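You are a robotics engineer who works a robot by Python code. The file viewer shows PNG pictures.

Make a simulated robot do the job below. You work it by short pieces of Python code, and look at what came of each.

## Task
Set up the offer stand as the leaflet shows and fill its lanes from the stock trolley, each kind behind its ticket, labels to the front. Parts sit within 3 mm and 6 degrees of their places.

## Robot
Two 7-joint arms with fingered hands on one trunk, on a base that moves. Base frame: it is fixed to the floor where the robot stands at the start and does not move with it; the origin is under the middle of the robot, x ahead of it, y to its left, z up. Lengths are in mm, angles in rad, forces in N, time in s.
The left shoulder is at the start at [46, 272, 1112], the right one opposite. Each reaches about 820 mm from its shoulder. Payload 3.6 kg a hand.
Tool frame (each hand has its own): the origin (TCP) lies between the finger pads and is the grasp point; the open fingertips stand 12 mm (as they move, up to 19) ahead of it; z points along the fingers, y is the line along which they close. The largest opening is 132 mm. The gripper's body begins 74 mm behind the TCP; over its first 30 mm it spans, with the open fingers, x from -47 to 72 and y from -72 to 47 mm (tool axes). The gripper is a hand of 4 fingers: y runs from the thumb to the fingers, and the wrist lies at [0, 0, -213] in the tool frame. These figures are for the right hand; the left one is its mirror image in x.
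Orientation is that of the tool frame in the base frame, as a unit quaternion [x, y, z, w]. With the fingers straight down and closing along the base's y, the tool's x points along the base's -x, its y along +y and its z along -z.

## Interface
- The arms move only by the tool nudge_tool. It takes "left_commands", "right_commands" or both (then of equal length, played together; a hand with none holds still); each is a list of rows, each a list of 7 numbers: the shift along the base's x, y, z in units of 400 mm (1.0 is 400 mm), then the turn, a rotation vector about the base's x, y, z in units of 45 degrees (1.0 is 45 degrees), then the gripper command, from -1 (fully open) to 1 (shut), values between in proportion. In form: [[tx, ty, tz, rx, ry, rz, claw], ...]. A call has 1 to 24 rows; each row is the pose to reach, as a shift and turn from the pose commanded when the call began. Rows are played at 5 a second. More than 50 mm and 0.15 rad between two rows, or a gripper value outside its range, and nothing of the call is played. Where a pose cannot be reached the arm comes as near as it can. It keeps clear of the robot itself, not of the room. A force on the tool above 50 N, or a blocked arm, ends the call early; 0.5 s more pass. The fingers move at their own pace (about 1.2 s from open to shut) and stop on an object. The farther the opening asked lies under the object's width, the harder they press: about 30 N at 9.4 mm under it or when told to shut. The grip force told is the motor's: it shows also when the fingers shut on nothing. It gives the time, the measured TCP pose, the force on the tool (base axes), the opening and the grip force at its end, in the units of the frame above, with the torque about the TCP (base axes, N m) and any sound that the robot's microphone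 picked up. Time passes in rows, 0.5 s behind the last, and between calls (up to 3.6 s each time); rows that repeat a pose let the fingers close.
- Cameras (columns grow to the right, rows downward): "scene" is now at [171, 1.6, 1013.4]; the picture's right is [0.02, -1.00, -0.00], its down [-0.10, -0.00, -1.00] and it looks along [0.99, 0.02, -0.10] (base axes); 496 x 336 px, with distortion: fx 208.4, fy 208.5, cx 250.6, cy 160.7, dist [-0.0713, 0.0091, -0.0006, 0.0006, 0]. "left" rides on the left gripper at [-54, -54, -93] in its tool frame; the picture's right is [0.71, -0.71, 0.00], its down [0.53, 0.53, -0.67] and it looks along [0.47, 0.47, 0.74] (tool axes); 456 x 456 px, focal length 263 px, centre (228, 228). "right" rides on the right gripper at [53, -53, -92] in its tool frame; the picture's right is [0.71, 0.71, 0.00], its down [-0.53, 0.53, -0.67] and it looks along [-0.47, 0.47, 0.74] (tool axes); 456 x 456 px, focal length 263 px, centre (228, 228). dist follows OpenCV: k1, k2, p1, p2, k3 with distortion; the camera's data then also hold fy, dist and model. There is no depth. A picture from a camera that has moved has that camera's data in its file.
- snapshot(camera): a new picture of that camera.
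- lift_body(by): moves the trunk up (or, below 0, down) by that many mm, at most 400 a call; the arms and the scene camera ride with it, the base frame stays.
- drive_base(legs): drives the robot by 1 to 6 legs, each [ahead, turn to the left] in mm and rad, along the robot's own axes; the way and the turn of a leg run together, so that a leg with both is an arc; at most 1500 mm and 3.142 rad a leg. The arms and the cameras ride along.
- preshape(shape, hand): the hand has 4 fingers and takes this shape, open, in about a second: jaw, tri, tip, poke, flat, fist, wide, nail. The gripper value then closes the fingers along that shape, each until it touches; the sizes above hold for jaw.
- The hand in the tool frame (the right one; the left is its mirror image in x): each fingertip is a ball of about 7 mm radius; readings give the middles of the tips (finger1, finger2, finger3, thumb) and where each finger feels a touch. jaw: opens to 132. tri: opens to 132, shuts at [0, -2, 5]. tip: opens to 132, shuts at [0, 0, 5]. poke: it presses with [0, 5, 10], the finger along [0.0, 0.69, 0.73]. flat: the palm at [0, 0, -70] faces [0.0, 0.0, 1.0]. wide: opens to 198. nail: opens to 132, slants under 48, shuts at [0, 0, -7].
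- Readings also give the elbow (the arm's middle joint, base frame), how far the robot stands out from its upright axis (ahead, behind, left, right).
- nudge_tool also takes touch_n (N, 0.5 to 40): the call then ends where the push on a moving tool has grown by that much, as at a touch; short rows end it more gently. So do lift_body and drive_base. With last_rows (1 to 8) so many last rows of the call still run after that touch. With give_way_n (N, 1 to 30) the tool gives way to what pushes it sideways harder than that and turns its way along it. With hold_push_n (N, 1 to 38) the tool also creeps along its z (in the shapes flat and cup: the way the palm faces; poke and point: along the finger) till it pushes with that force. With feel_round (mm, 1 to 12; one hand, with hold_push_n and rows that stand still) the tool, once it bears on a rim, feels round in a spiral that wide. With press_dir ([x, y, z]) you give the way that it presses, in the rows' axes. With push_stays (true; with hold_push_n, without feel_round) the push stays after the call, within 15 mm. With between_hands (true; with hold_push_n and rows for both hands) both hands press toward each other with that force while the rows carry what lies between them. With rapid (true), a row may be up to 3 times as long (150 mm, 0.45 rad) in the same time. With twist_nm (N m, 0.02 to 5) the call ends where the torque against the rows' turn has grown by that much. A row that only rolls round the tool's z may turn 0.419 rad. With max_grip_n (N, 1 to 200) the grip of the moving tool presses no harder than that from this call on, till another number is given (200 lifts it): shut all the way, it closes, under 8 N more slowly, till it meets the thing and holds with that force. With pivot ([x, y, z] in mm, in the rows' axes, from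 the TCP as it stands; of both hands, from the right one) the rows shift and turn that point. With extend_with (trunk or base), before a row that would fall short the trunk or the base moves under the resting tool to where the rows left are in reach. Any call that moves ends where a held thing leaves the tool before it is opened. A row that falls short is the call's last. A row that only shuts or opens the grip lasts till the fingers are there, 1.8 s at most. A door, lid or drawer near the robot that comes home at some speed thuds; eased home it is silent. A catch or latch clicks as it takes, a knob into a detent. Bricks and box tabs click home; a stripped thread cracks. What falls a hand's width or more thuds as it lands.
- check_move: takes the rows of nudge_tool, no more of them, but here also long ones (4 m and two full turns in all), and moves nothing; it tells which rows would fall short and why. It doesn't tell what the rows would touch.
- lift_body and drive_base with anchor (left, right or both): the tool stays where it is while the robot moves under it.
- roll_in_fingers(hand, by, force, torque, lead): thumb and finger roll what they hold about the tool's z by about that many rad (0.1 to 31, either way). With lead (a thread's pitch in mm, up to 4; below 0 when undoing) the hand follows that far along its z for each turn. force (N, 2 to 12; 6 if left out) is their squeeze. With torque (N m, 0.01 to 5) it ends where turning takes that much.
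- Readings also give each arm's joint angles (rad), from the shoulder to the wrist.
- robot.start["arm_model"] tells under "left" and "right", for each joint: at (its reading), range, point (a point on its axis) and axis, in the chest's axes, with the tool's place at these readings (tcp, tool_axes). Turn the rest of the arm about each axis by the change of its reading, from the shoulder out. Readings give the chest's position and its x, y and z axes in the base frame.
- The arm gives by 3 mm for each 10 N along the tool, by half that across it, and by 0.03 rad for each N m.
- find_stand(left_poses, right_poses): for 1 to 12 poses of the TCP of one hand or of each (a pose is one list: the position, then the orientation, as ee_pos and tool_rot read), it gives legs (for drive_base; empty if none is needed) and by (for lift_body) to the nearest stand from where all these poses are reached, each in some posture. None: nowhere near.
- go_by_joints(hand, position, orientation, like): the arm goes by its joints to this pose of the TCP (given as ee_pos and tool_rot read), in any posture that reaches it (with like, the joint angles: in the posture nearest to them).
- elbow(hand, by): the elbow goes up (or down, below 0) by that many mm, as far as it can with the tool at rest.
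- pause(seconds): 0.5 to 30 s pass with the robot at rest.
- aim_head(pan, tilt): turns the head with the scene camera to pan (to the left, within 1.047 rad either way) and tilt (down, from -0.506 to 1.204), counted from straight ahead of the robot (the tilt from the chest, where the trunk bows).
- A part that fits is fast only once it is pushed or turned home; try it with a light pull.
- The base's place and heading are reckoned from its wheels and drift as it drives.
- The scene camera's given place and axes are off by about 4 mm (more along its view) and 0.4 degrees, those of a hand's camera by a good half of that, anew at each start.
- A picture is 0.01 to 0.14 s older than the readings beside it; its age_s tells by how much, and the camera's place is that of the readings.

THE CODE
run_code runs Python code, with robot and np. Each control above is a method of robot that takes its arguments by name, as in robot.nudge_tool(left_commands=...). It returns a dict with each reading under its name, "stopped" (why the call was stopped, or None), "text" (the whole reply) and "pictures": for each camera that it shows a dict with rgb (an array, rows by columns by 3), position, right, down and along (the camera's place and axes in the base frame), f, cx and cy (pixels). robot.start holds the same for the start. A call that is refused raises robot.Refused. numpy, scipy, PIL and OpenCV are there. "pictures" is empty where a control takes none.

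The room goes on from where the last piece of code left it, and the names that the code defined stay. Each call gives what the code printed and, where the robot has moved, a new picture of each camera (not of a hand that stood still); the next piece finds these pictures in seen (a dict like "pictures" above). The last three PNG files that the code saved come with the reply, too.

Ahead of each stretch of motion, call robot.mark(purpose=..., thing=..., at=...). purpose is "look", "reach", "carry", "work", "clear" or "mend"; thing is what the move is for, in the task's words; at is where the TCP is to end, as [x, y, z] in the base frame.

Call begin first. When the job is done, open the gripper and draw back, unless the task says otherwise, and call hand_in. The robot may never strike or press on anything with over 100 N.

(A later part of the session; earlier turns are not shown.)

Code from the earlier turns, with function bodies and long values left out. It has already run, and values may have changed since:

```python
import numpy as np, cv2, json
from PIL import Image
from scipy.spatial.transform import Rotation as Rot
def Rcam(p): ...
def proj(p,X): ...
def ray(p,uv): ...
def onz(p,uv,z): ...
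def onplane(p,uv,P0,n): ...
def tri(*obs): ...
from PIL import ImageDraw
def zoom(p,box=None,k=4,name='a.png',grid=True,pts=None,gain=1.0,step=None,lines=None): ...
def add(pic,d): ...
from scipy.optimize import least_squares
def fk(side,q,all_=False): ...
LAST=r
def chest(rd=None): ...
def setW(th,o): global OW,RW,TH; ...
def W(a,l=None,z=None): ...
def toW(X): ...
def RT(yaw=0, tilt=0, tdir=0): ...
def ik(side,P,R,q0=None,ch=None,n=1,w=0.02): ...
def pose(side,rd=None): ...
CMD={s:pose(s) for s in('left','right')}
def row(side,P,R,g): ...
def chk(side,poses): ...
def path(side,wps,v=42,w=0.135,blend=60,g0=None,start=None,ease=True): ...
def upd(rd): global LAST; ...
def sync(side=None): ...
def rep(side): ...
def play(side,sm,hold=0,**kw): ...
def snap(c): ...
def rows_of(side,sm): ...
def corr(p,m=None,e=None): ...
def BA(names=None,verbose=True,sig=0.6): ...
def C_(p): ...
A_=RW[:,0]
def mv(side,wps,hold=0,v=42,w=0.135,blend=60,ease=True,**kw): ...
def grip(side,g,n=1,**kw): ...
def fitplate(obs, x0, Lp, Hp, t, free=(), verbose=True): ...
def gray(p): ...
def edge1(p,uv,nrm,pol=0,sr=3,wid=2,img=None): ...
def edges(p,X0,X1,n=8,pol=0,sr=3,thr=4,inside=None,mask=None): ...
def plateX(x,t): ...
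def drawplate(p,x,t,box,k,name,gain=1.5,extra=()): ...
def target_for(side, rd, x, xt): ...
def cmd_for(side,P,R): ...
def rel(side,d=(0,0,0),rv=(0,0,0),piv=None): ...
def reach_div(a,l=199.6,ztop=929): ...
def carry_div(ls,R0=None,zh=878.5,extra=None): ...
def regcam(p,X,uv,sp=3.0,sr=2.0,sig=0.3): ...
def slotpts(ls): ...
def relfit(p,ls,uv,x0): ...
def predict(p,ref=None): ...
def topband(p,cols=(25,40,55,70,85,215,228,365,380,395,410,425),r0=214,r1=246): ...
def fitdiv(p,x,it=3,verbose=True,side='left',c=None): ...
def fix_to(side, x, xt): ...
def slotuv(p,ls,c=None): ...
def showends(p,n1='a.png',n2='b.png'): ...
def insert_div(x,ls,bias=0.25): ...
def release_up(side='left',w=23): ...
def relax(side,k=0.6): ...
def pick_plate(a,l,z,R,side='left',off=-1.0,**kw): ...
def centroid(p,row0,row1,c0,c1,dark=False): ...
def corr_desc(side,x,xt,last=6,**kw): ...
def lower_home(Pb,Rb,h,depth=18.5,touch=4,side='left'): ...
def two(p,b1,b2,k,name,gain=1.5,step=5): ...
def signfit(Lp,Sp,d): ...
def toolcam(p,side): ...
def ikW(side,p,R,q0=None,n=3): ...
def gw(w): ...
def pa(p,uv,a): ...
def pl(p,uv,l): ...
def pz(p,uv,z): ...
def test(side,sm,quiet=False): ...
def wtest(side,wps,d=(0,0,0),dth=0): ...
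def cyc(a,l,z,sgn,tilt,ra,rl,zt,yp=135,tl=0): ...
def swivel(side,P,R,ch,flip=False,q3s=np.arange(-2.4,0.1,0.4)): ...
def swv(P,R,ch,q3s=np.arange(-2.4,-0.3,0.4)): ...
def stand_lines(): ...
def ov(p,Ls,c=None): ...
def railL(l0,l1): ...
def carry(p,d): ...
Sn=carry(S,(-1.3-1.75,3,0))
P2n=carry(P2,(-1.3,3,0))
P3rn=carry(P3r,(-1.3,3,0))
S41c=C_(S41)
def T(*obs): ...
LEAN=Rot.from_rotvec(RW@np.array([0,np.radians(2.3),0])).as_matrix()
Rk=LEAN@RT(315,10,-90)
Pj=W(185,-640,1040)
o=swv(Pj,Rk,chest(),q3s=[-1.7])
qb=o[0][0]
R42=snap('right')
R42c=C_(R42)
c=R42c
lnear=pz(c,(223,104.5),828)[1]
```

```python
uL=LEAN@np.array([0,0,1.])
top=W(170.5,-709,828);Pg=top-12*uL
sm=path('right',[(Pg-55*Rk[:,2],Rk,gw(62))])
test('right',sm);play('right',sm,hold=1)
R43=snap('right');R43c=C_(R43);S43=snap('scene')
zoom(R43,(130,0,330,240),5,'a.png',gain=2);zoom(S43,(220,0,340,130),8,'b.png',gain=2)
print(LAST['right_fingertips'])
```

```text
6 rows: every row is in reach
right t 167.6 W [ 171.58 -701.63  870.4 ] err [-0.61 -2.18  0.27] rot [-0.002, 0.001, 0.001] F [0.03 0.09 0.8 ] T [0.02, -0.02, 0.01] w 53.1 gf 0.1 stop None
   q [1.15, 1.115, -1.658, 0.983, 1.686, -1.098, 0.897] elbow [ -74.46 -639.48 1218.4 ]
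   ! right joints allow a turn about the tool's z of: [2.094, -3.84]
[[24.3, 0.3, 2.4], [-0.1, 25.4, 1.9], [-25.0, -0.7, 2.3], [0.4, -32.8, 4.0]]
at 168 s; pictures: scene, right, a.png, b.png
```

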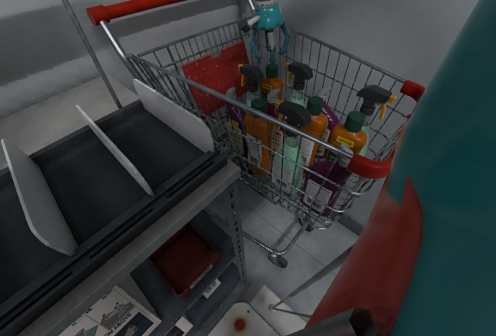

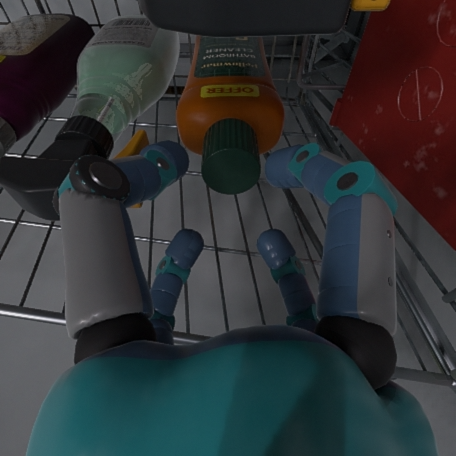

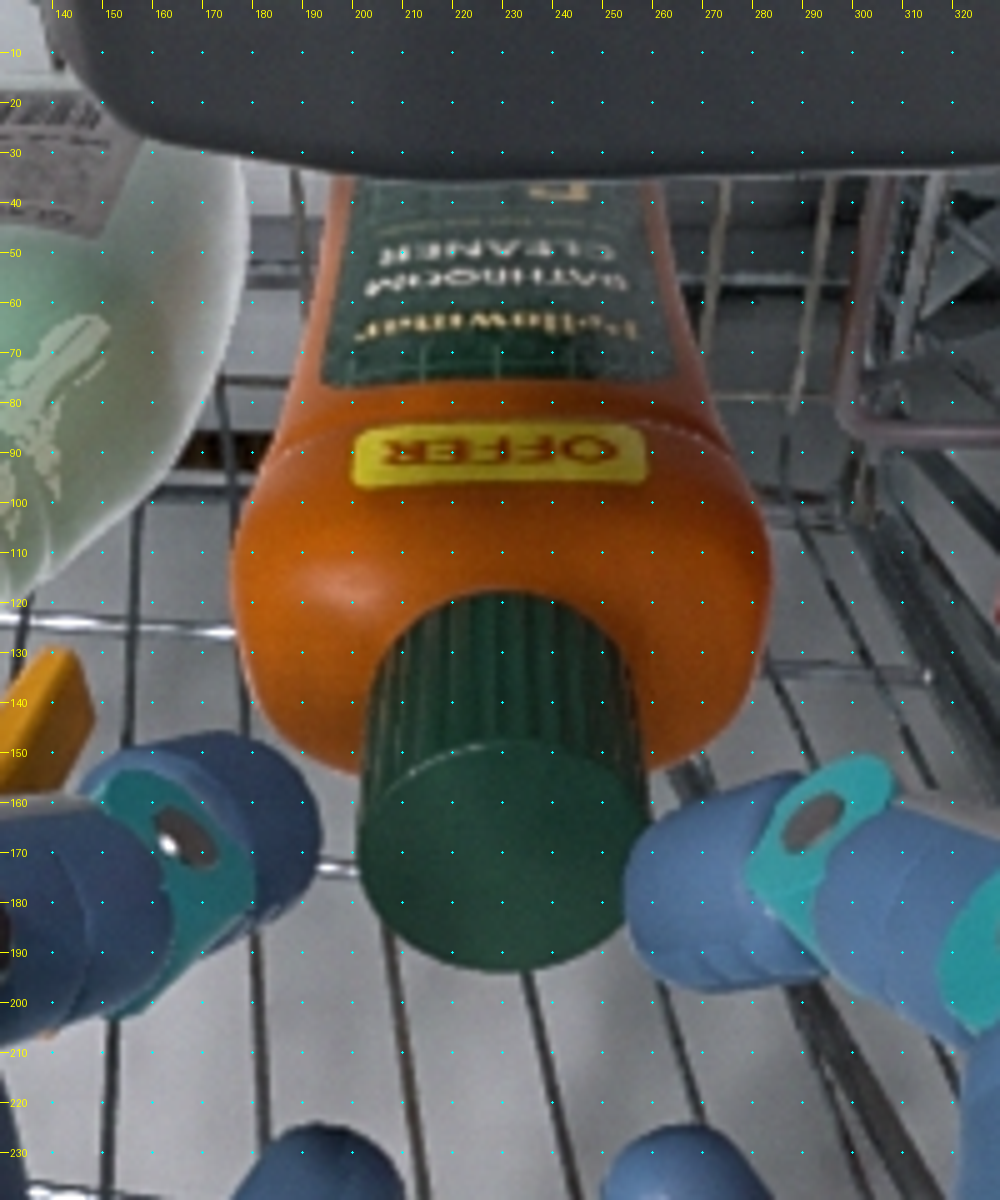

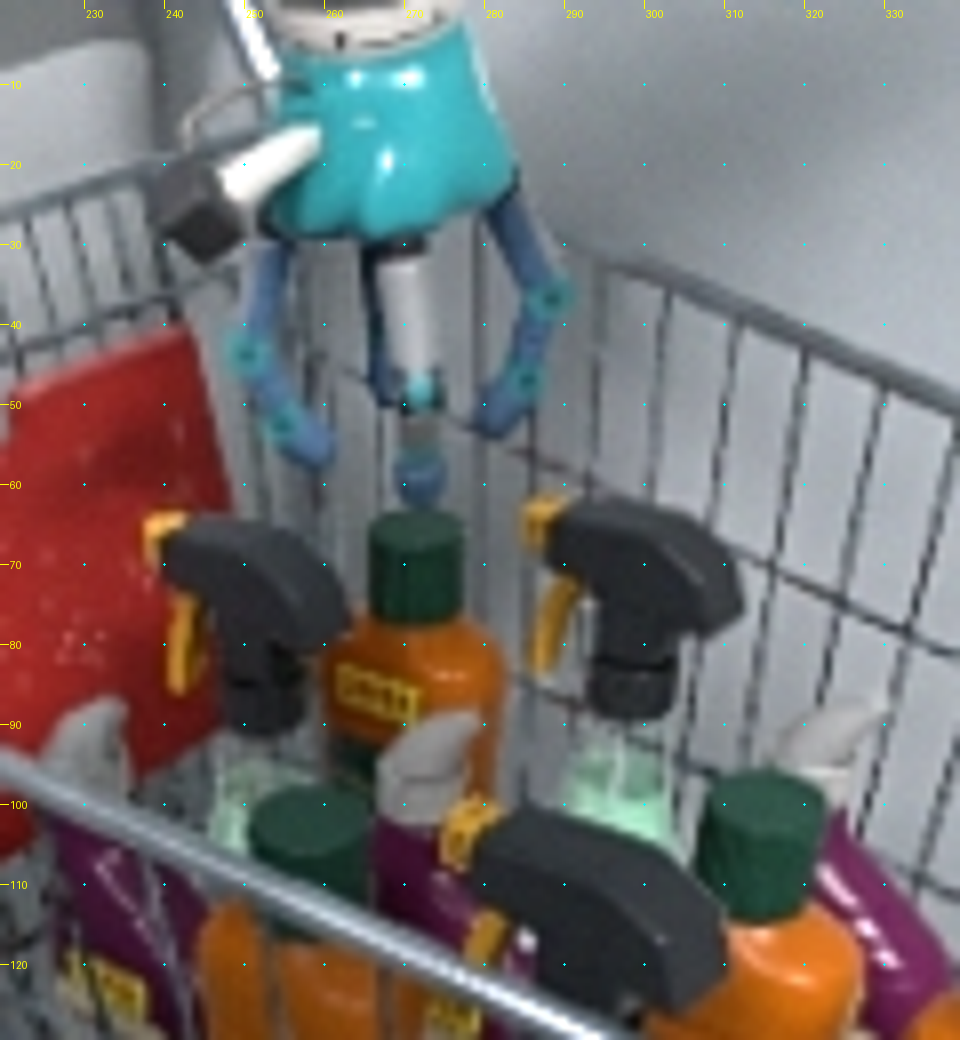

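```python
print(LAST['text'])
r=robot.snapshot(camera='right');print(r.keys());print(r['text'])
R43=snap('right');R43c=C_(R43);zoom(R43,None,3,'a.png',gain=1.6)
print([row('right',*x)[-1] for x in sm])
```

```text
clock: 167.6
left_ee_pos: [713.3, -49.0, 1148.0]
left_tool_rot: [0.989, 0.15, 0.002, -0.002]
left_contact_force: [0.1, -0.2, -0.7]
left_ft_torque: [-0.04, 0.02, -0.02]
left_grip_width: 32.4
left_grasp_force: 0.0
left_shape: jaw
left_fingertips: [[-22.1, -0.4, 5.5], [-0.6, 22.9, 4.2], [22.9, 0.2, 4.7], [0.2, -23.6, 4.8]]
left_joint angles: [1.51, 1.628, -1.271, 2.025, -1.262, 1.59, 2.286]
left_elbow: [440.7, 39.3, 1347.0]
right_ee_pos: [1128.4, -916.6, 870.4]
right_tool_rot: [0.847, 0.525, -0.04, 0.081]
right_contact_force: [0.0, 0.1, 0.8]
right_ft_torque: [0.02, -0.01, 0.01]
right_grip_width: 53.1
right_grasp_force: 0.1
right_shape: jaw
right_fingertips: [[24.3, 0.3, 2.4], [-0.1, 25.4, 1.9], [-25.0, -0.7, 2.3], [0.4, -32.8, 4.0]]
right_joint angles: [1.15, 1.115, -1.658, 0.983, 1.686, -1.098, 0.897]
right_elbow: [875.3, -935.0, 1218.4]
right joints allow a turn about the tool's z of: [2.094, -3.84]
trunk travel left (down, up): [-516.0, 160.0]
robot x, y, heading: [476.9, -538.8, 0.321]
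stands out: [551.0, 250.0, 633.0, 609.0]
chest position: [478.9, -534.8, 1238.6]
chest axes: [[0.95, 0.3122, -0.0084], [-0.3122, 0.95, 0.0001], [0.008, 0.0025, 1.0]]
head pan, tilt: [-0.848, 0.85]
dict_keys(['stopped', 'text', 'taken', 'pictures'])
taken
[-0.8939393939393939, -0.6818181818181814, -0.46969696969696795, -0.25757575757575646, -0.04545454545454497, 0.06060606060606055]
at 168 s; pictures: a.png
```

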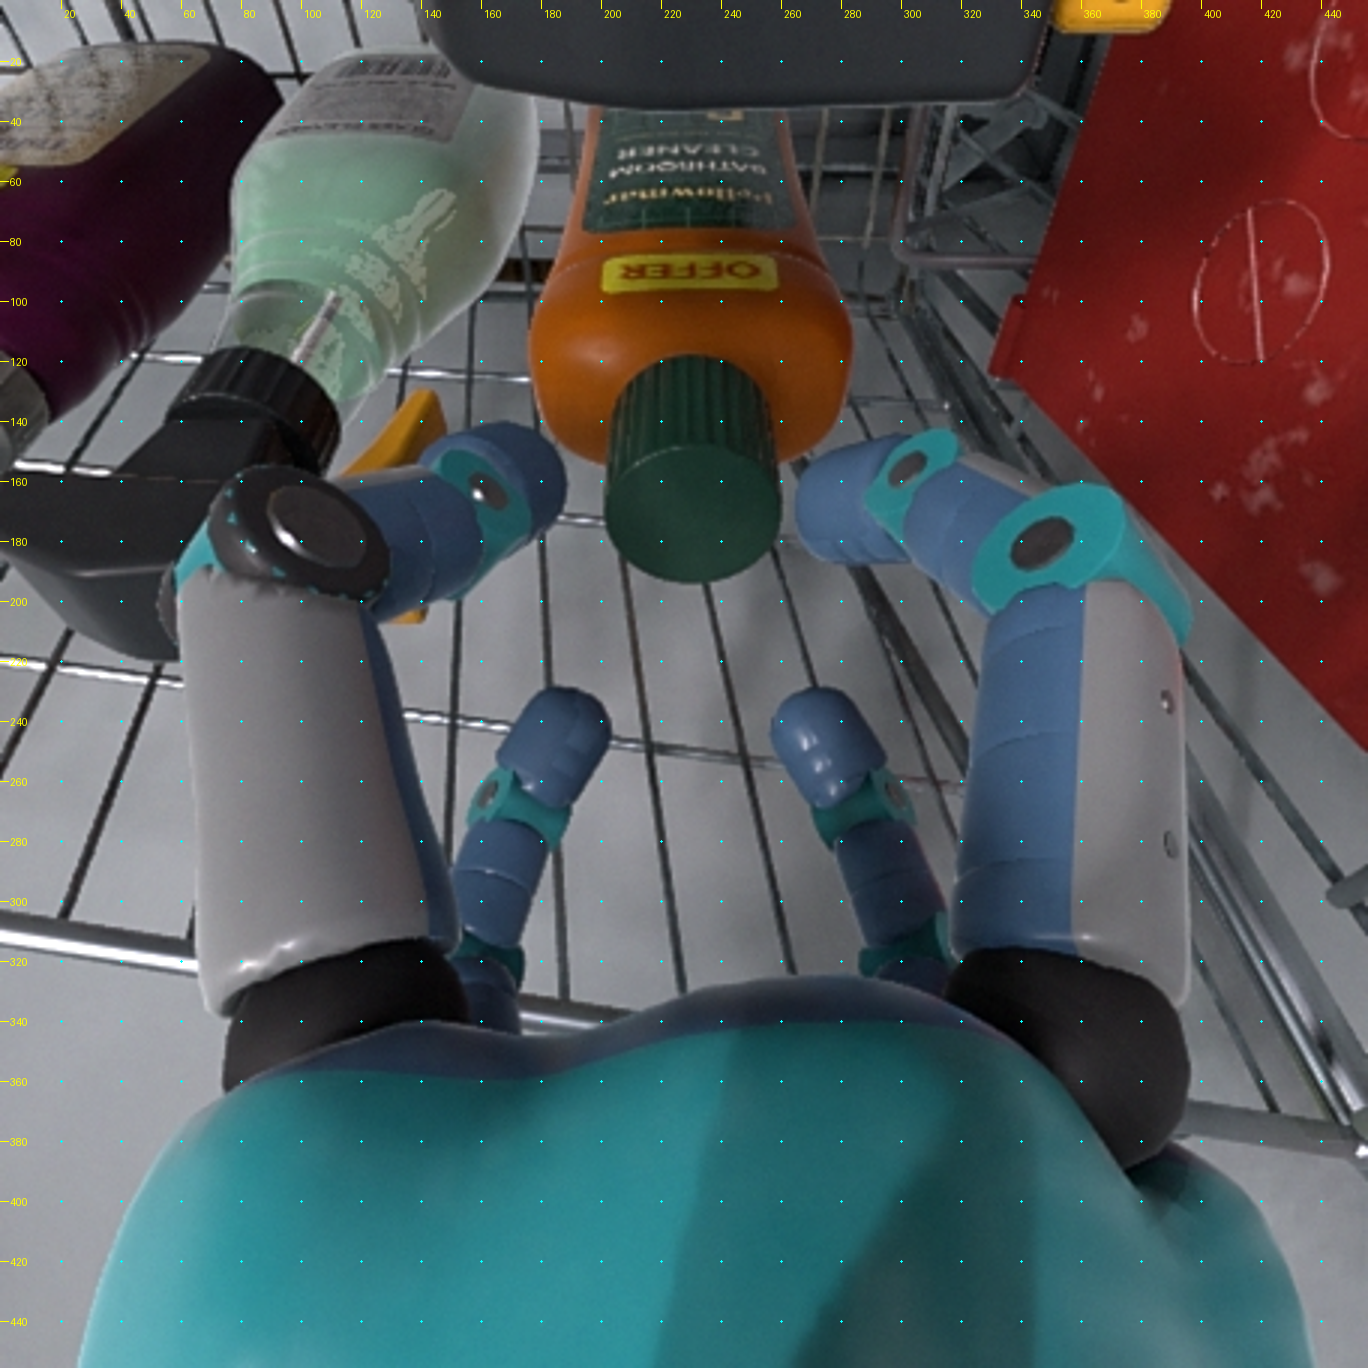

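```python
t43=toolcam(R43,'right')
for u in [(189,243),(271,243),(172,161),(282,166)]: print(onz(t43,np.array(u,float),5.))
def fitcircle(p,X0,r,n,c=None,angs=np.arange(0,360,15),img=None,fixr=False,thr=1.5,sr=3,plane=None):
    c=c or C_(p);n=n/np.linalg.norm(n);e1=np.cross(n,A_);e1/=np.linalg.norm(e1);e2=np.cross(n,e1);X=X0.copy()
    for it in range(3):
        Q=[]
        for t in np.radians(angs):
            d=np.cos(t)*e1+np.sin(t)*e2;a=proj(c,X+r*d)[0];b=proj(c,X+r*(np.cos(t+.05)*e1+np.sin(t+.05)*e2))[0];tg=b-a
            q,s=edge1(p,a,[-tg[1],tg[0]],0,sr if it==0 else 1.5,wid=1,img=img)
            if q is not None and s>thr: Q.append(onplane(c,q,X,n))
        Q=np.array(Q);xy=np.c_[(Q-X)@e1,(Q-X)@e2]
        s=least_squares(lambda x:np.hypot(*(xy-x[:2]).T)-(r if fixr else x[2]),[0,0,r],loss='soft_l1',f_scale=.3)
        X=X+s.x[0]*e1+s.x[1]*e2;r=r if fixr else s.x[2]
    return X,r,np.std(s.fun),len(Q)
for z in (826,828,830):
    for p in (R42,R43):
        X0=onz(C_(p),np.array((223,118.) if p is R42 else (230.5,170.)),z)
        X,r,e,n=fitcircle(p,X0,18,uL);print(z,toW(X),round(r,2),round(e,2),n)
P,R=pose('right');print('cap in tool',R.T@(X-P))
```

```text
[-29.87   0.97   5.  ]
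[ 0.19 31.06  5.  ]
[  1.47 -33.44   5.  ]
[31.27 -0.46  5.  ]
826 [ 171.04 -712.73  825.99] 18.22 0.37 24
826 [ 171.83 -712.19  826.  ] 18.3 0.28 23
828 [ 171.16 -711.58  827.99] 18.11 0.37 24
828 [ 171.89 -710.5   828.  ] 18.01 0.27 23
830 [ 171.27 -710.45  829.99] 17.98 0.36 24
830 [ 171.96 -708.8   830.  ] 17.72 0.27 23
cap in tool [ 1.43  1.42 40.98]
at 168 s; pictures: none, as the robot has not moved
```

```python
top=W(171.5,-710.3,828);Pg=top-12*uL
Pc=Pg+RW@np.array([0.3,1.0,0])
sm=path('right',[(Pc,Rk,gw(62))],v=22)
play('right',sm+[(Pc,Rk,gw(62))]);print(LAST['right_fingertips'])
R44=snap('right');zoom(R44,None,2,'a.png',gain=1.6)
```

```text
right t 169.0 W [ 172.54 -709.53  816.5 ] err [ 1.22 -0.23  0.49] rot [-0.0, 0.003, 0.001] F [0.06 0.51 0.1 ] T [0.02, -0.02, -0.03] w 61.9 gf 0.0 stop None
   q [1.044, 0.976, -1.618, 0.749, 1.71, -1.04, 0.784] elbow [ -66.66 -617.2  1172.1 ]
   ! right joints allow a turn about the tool's z of: [2.269, -3.665]
[[36.6, 0.0, 4.6], [-0.1, 37.4, 5.8], [-37.4, 0.0, 5.9], [0.2, -38.1, 5.3]]
at 169 s; pictures: scene, right, a.png
```

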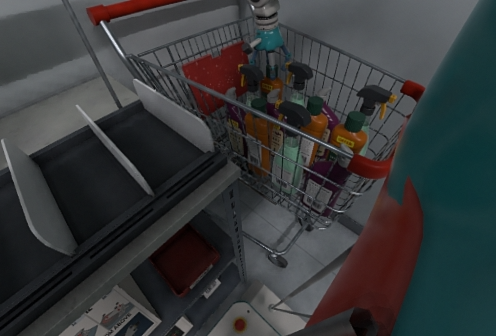

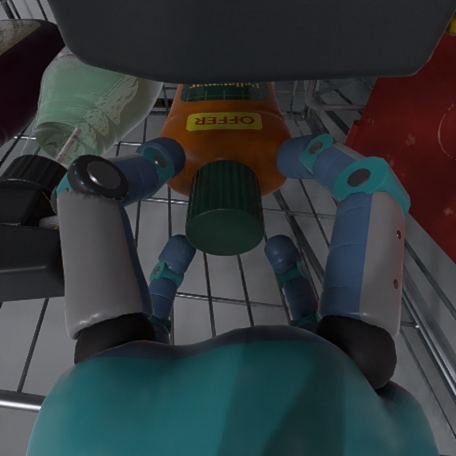

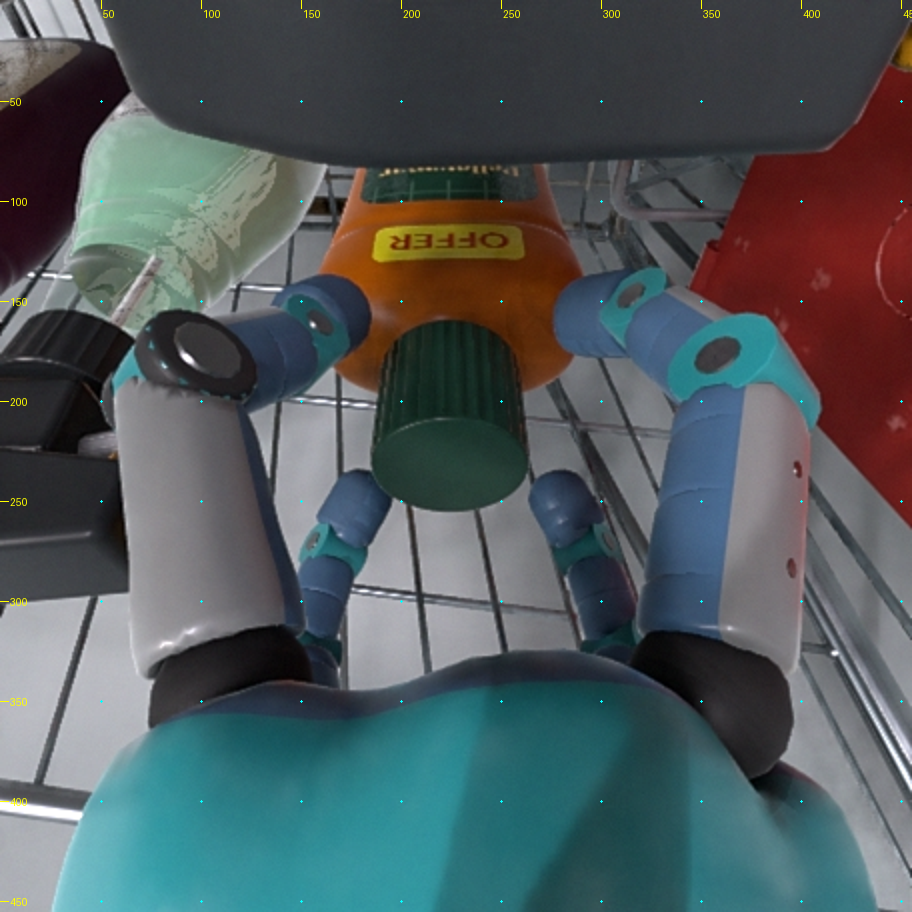

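```python
Pc=Pc+RW@np.array([-1.5,0,0])
play('right',[(Pc,Rk,gw(44)),(Pc,Rk,gw(30)),(Pc,Rk,1.0),(Pc,Rk,1.0)]);print(LAST['right_fingertips'])
R45=snap('right');zoom(R45,None,2,'a.png',gain=1.6)
```

```text
right t 170.7 W [ 171.06 -710.2   816.9 ] err [ 1.24 -0.9   0.89] rot [0.002, 0.001, -0.001] F [-0.51  1.01  0.1 ] T [0.1, 0.04, 0.02] w 34.1 gf 21.3 stop None
   q [1.042, 0.983, -1.618, 0.763, 1.709, -1.037, 0.791] elbow [ -65.32 -621.75 1175.1 ]
   ! right_touch: [[17.9, -0.3, 4.0], [0.0, 19.6, 4.1], [-18.4, 0.0, 3.9], [0.8, -18.1, 4.6]]
   ! right joints allow a turn about the tool's z of: [2.269, -3.665]
[[21.4, -0.4, 4.3], [0.4, 21.6, 3.1], [-22.6, -0.4, 3.9], [-0.5, -22.3, 4.6]]
at 171 s; pictures: scene, right, a.png
```

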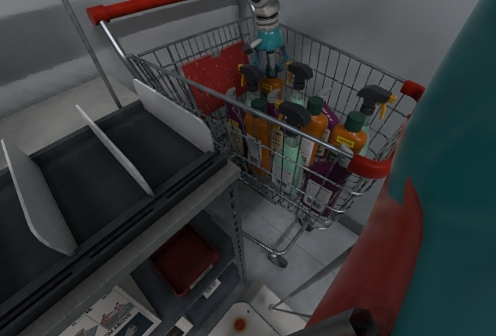

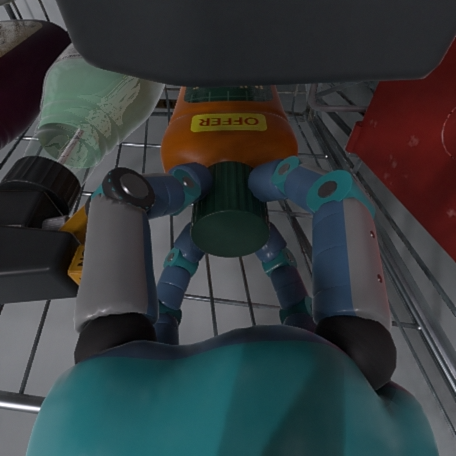

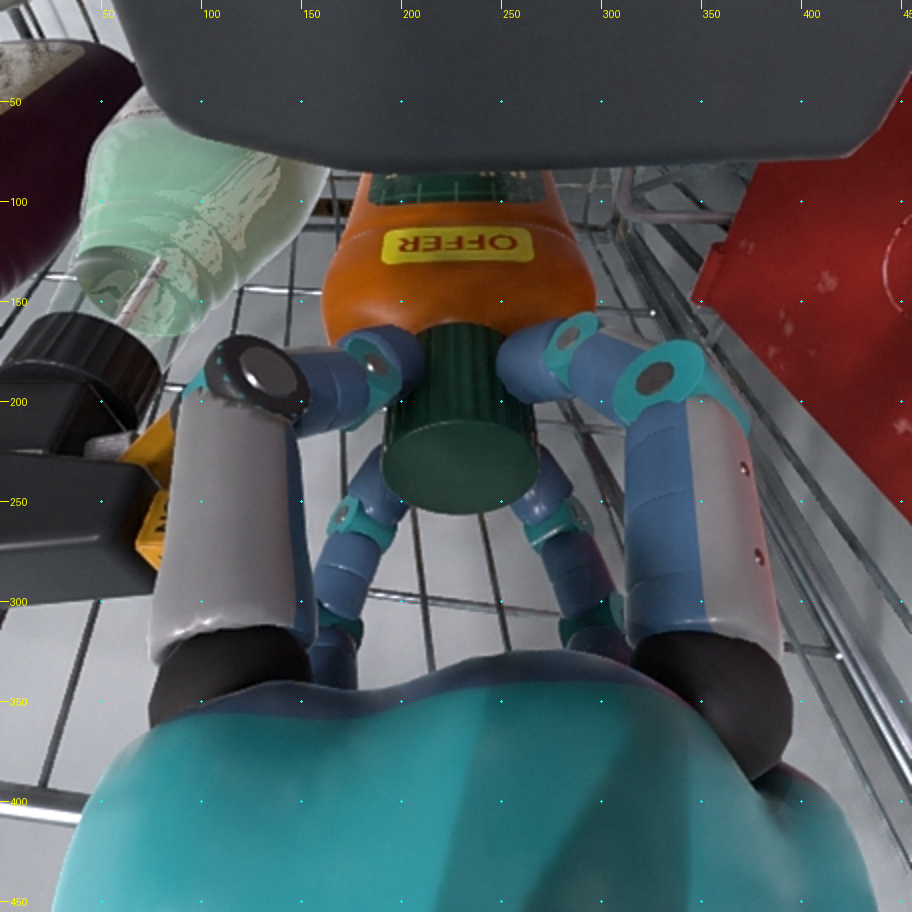

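```python
robot.mark(purpose="carry",thing="orange bottle",at=W(189.5,-55.7,1088).tolist())
P1_=Pc+60*uL+RW@np.array([8,0,0]);P2_=Pc+300*uL+RW@np.array([4,0,0])
sm=path('right',[(Pc+10*uL,Rk,1.),(P1_,Rk,1.),(P2_,Rk,1.)],v=[10,30,40],blend=20)
test('right',sm);play('right',sm,hold=1);print(LAST['right_fingertips'])
R46=snap('right');zoom(R46,(130,0,330,270),5,'a.png',gain=1.8)
```

```text
10 rows: every row is in reach
right t 173.3 W [ 185.6  -710.17 1115.8 ] err [-0.26 -0.87  0.03] rot [0.002, 0.001, -0.001] F [ 0.51 -0.06 -5.4 ] T [0.09, -0.06, 0.01] w 34.6 gf 30.0 stop None
   q [1.559, 1.309, -1.585, 1.037, 1.705, -1.576, 0.801] elbow [ -96.14 -649.57 1330.5 ]
   ! right_touch: [[16.6, 0.1, 4.2], [0.3, 18.2, 4.1], [-19.2, -0.2, 4.6], [0.5, -16.7, 4.6]]
   ! right joints allow a turn about the tool's z of: [2.094, -3.665]
[[21.1, 1.0, 3.3], [0.4, 21.6, 3.1], [-21.8, -0.5, 4.1], [0.1, -20.8, 4.5]]
at 173 s; pictures: scene, right, a.png
```

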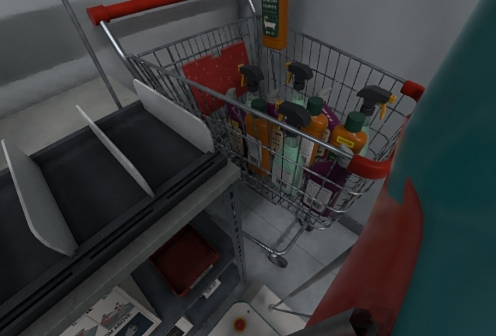

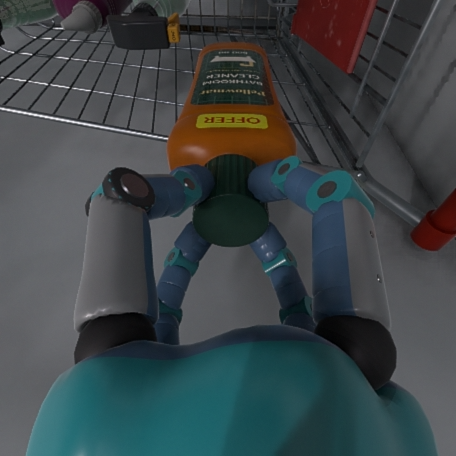

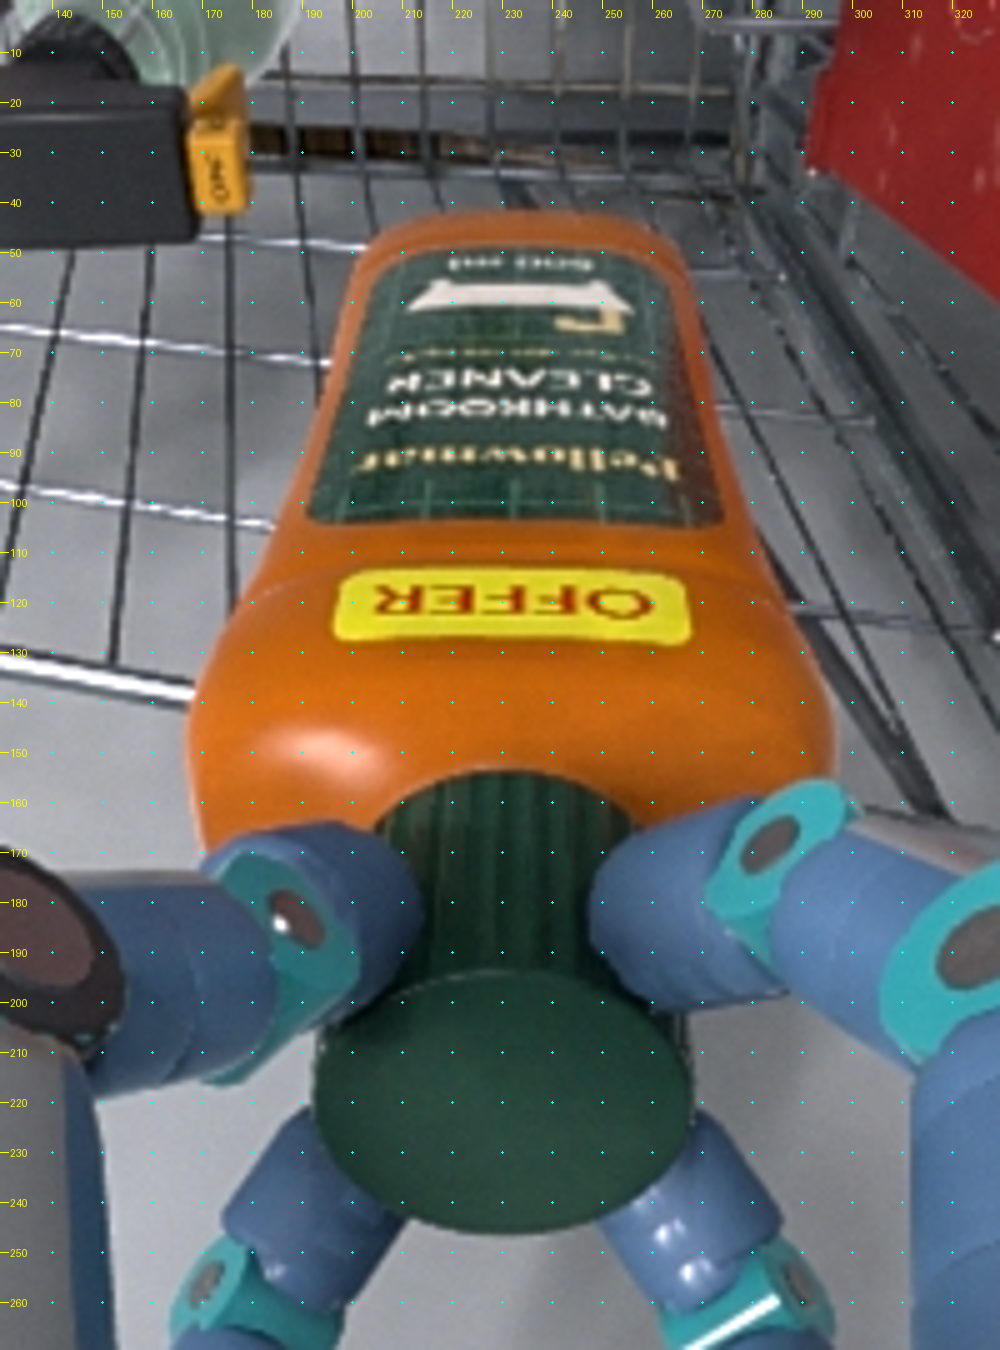

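```python
R47=snap('right');S47=snap('scene')
zoom(R47,(130,0,330,270),5,'a.png',gain=1.8);zoom(S47,(230,0,320,70),10,'b.png',gain=2,step=10)
for p in (R44,R45,R46,R47):
    t=toolcam(p,'right');P,R=pose('right',p['rd'])
    uv=(224.5,232) if p is R44 else (230,232) if p is R45 else (230,220)
    best=[]
    for z in np.arange(-16,0,1.):
        X0=onz(t,np.array(uv,float),z);X,r,e,n=fitcircle(p,P+R@X0,18,-R[:,2] if p in () else (uL if (p is R44 or p is R45) else -R[:,2]),thr=.8)
        best.append((abs(r-18.05),R.T@(X-P),r,e,n))
    print(min(best,key=lambda b:b[0]))
```

```text
(np.float64(0.0916752377307013), array([ -1.32,  -0.34, -12.61]), np.float64(18.141675237730702), np.float64(0.46861762826362213), 23)
(np.float64(0.8333023855997901), array([  3.61,  -3.37, -15.72]), np.float64(18.88330238559979), np.float64(0.5672238635649457), 21)
(np.float64(0.0157564054833621), array([ 1.67,  1.27, -5.  ]), np.float64(18.065756405483363), np.float64(0.3433919107435281), 22)
(np.float64(0.04737544411997874), array([ 1.54,  1.35, -5.  ]), np.float64(18.002624555880022), np.float64(0.28722619695749657), 21)
at 173 s; pictures: a.png, b.png
```

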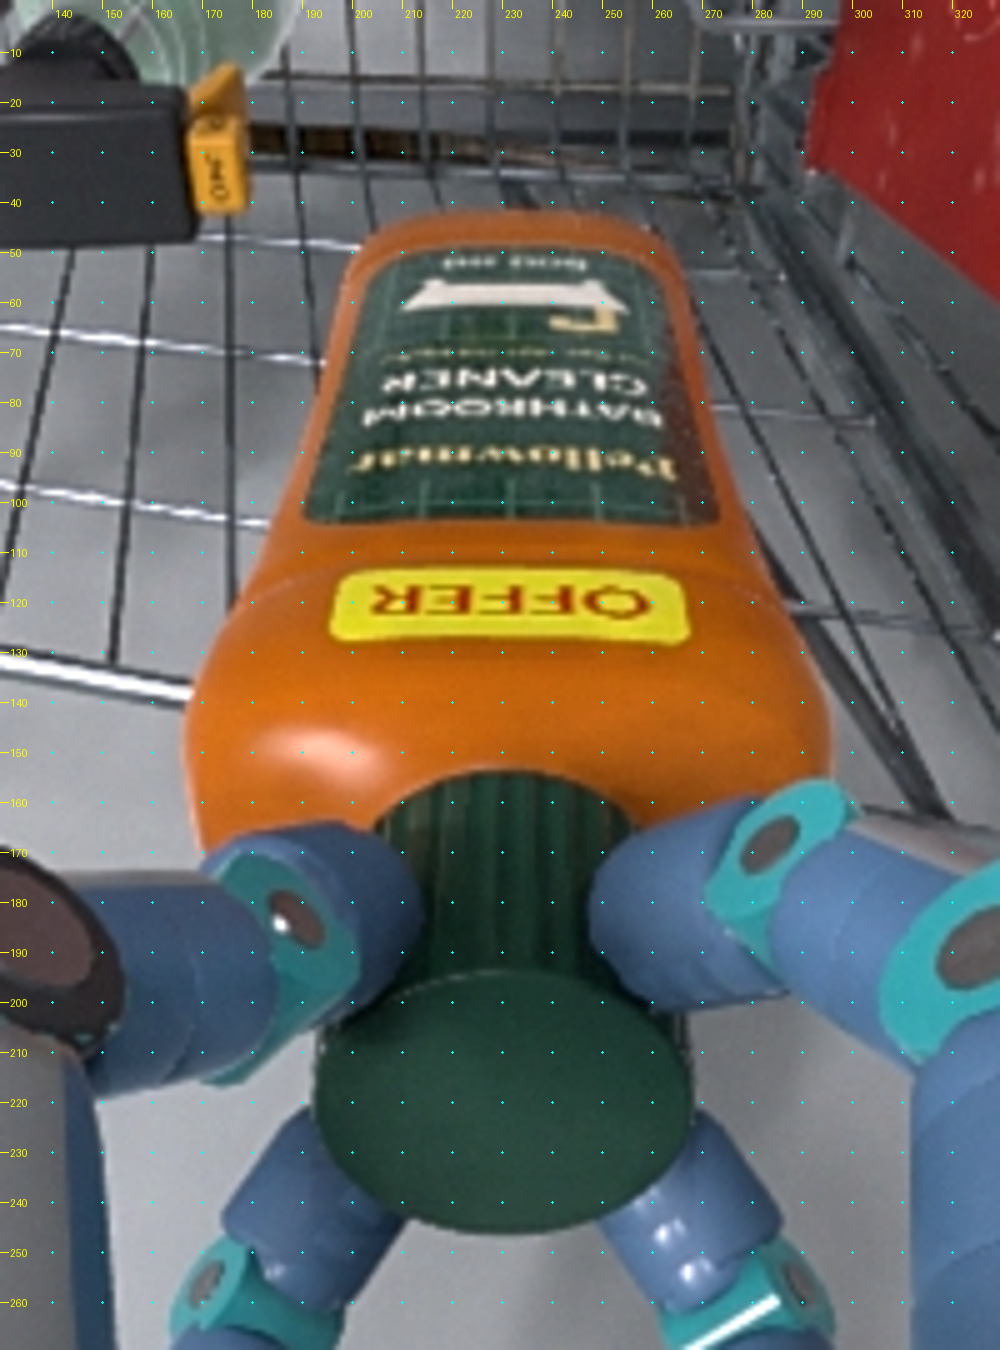

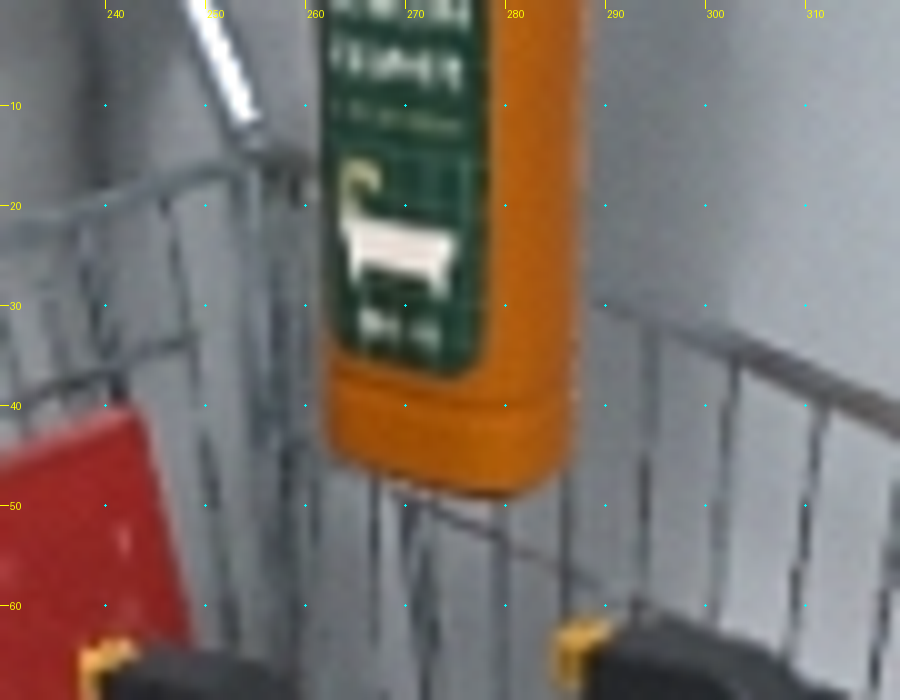

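```python
from scipy.spatial import ConvexHull
TH=np.linspace(0,2*np.pi,40,endpoint=False)
def ring(z,A,B,n=2,cy=0,cx=0):
    c,s=np.cos(TH),np.sin(TH)
    return np.c_[cx+B*np.sign(c)*np.abs(c)**(2/n),cy+A*np.sign(s)*np.abs(s)**(2/n),np.full(len(TH),z)]
def orange(q):
    H,A,B,n,hs,ws,ds,zw,zf=q
    rc=18.05;hc=31
    R_=[ring(0,A-2.5,B-2.5,n),ring(4,A,B,n),ring(zf,A,B,n),ring(zf+6,A-ws,B-ds,n),ring(zw-10,A-ws,B-ds,n),ring(zw,A,B,n),ring(hs,A,B,n)]
    z1=H-hc-1
    for t in (.35,.7,1.05,1.35):
        f=np.cos(t)**.8;R_.append(ring(hs+(z1-hs)*np.sin(t),16+(A-16)*f,16+(B-16)*f,2+(n-2)*f))
    parts=[np.r_[a,b] for a,b in zip(R_[:-1],R_[1:])]
    parts.append(np.r_[ring(H-hc,rc,rc),ring(H,rc,rc)])
    return parts
def xR(x): return RW@Rot.from_rotvec(x[3:6]).as_matrix()
def xX(x,p): return W(x[:3])+np.asarray(p,float)@xR(x).T
def hulls(c,parts,x):
    out=[]
    for p in parts:
        u=proj(c,xX(x,p));h=u[ConvexHull(u).vertices];out.append(h)
    return out
def sdist(hs,Q):
    D=[]
    for h in hs:
        e=np.roll(h,-1,0)-h;nrm=np.c_[-e[:,1],e[:,0]]/(np.linalg.norm(e,axis=1)[:,None]+1e-12)
        D.append(((Q[:,None,:]-h[None])*nrm[None]).sum(2).min(1))
    return np.max(D,0)
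def outline(c,parts,x,step=3):
    hs=hulls(c,parts,x);P=[];N=[];I=[]
    for k,h in enumerate(hs):
        h2=np.r_[h,h[:1]];s=np.r_[0,np.cumsum(np.linalg.norm(np.diff(h2,axis=0),axis=1))];t=np.arange(0,s[-1],step/3)
        q=np.c_[np.interp(t,s,h2[:,0]),np.interp(t,s,h2[:,1])];i=np.clip(np.searchsorted(s,t,'right')-1,0,len(h)-1);e=np.diff(h2,axis=0)[i]
        nrm=np.c_[e[:,1],-e[:,0]]/(np.linalg.norm(e,axis=1)[:,None]+1e-12)
        m=sdist(hs,q)<0.05;P+=list(q[m]);N+=list(nrm[m]);I+=[k]*m.sum()
    P=np.array(P);N=np.array(N);keep=[]
    for i in range(len(P)):
        if not keep or np.min(np.linalg.norm(P[keep]-P[i],axis=1))>=step: keep.append(i)
    return P[keep],N[keep],np.array(I)[keep]
def dots(p,box,k,name,sets,gain=2):
    zoom(p,box,k,name,gain=gain);I=Image.open(name);d=ImageDraw.Draw(I);x0,y0=max(box[0],0),max(box[1],0)
    for pts,col in sets:
        for u,v in pts:
            X,Y=(u-x0+.5)*k,(v-y0+.5)*k;d.ellipse([X-1.5,Y-1.5,X+1.5,Y+1.5],fill=col)
    I.save(name)
qO=np.array([247,39.5,23.5,3.5,190,2,1,178,20.])
def pose_from(top,axis,yaw,H):
    # top: W coords of the top of the axis; axis: unit up vector in W; yaw deg of bottle x
    axis=np.array(axis,float);axis/=np.linalg.norm(axis);r0=np.cross([0,0,1],axis);R=Rot.from_rotvec(r0/max(np.linalg.norm(r0),1e-9)*np.arccos(axis[2]))*Rot.from_rotvec([0,0,np.radians(yaw)])
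    return np.r_[np.array(top)-H*axis,R.as_rotvec()]
xs=pose_from((171.5,-710.3,828),(0.04,0,1),-90,247)
P,R=pose('right');xh=pose_from(toW(P+R@np.array([1.5,1.3,-5])),(0.04,0.127,1),-90,247)
dots(R47,(130,0,330,270),5,'a.png',[(outline(C_(R47),orange(qO),xh)[0],'cyan')])
dots(S47,(230,0,320,70),10,'b.png',[(outline(C_(S47),orange(qO),xh,2)[0],'cyan')])
dots(R43,(130,0,330,240),5,'c.png',[(outline(C_(R43),orange(qO),xs)[0],'cyan')])
```

```text
at 173 s; pictures: a.png, b.png, c.png
```

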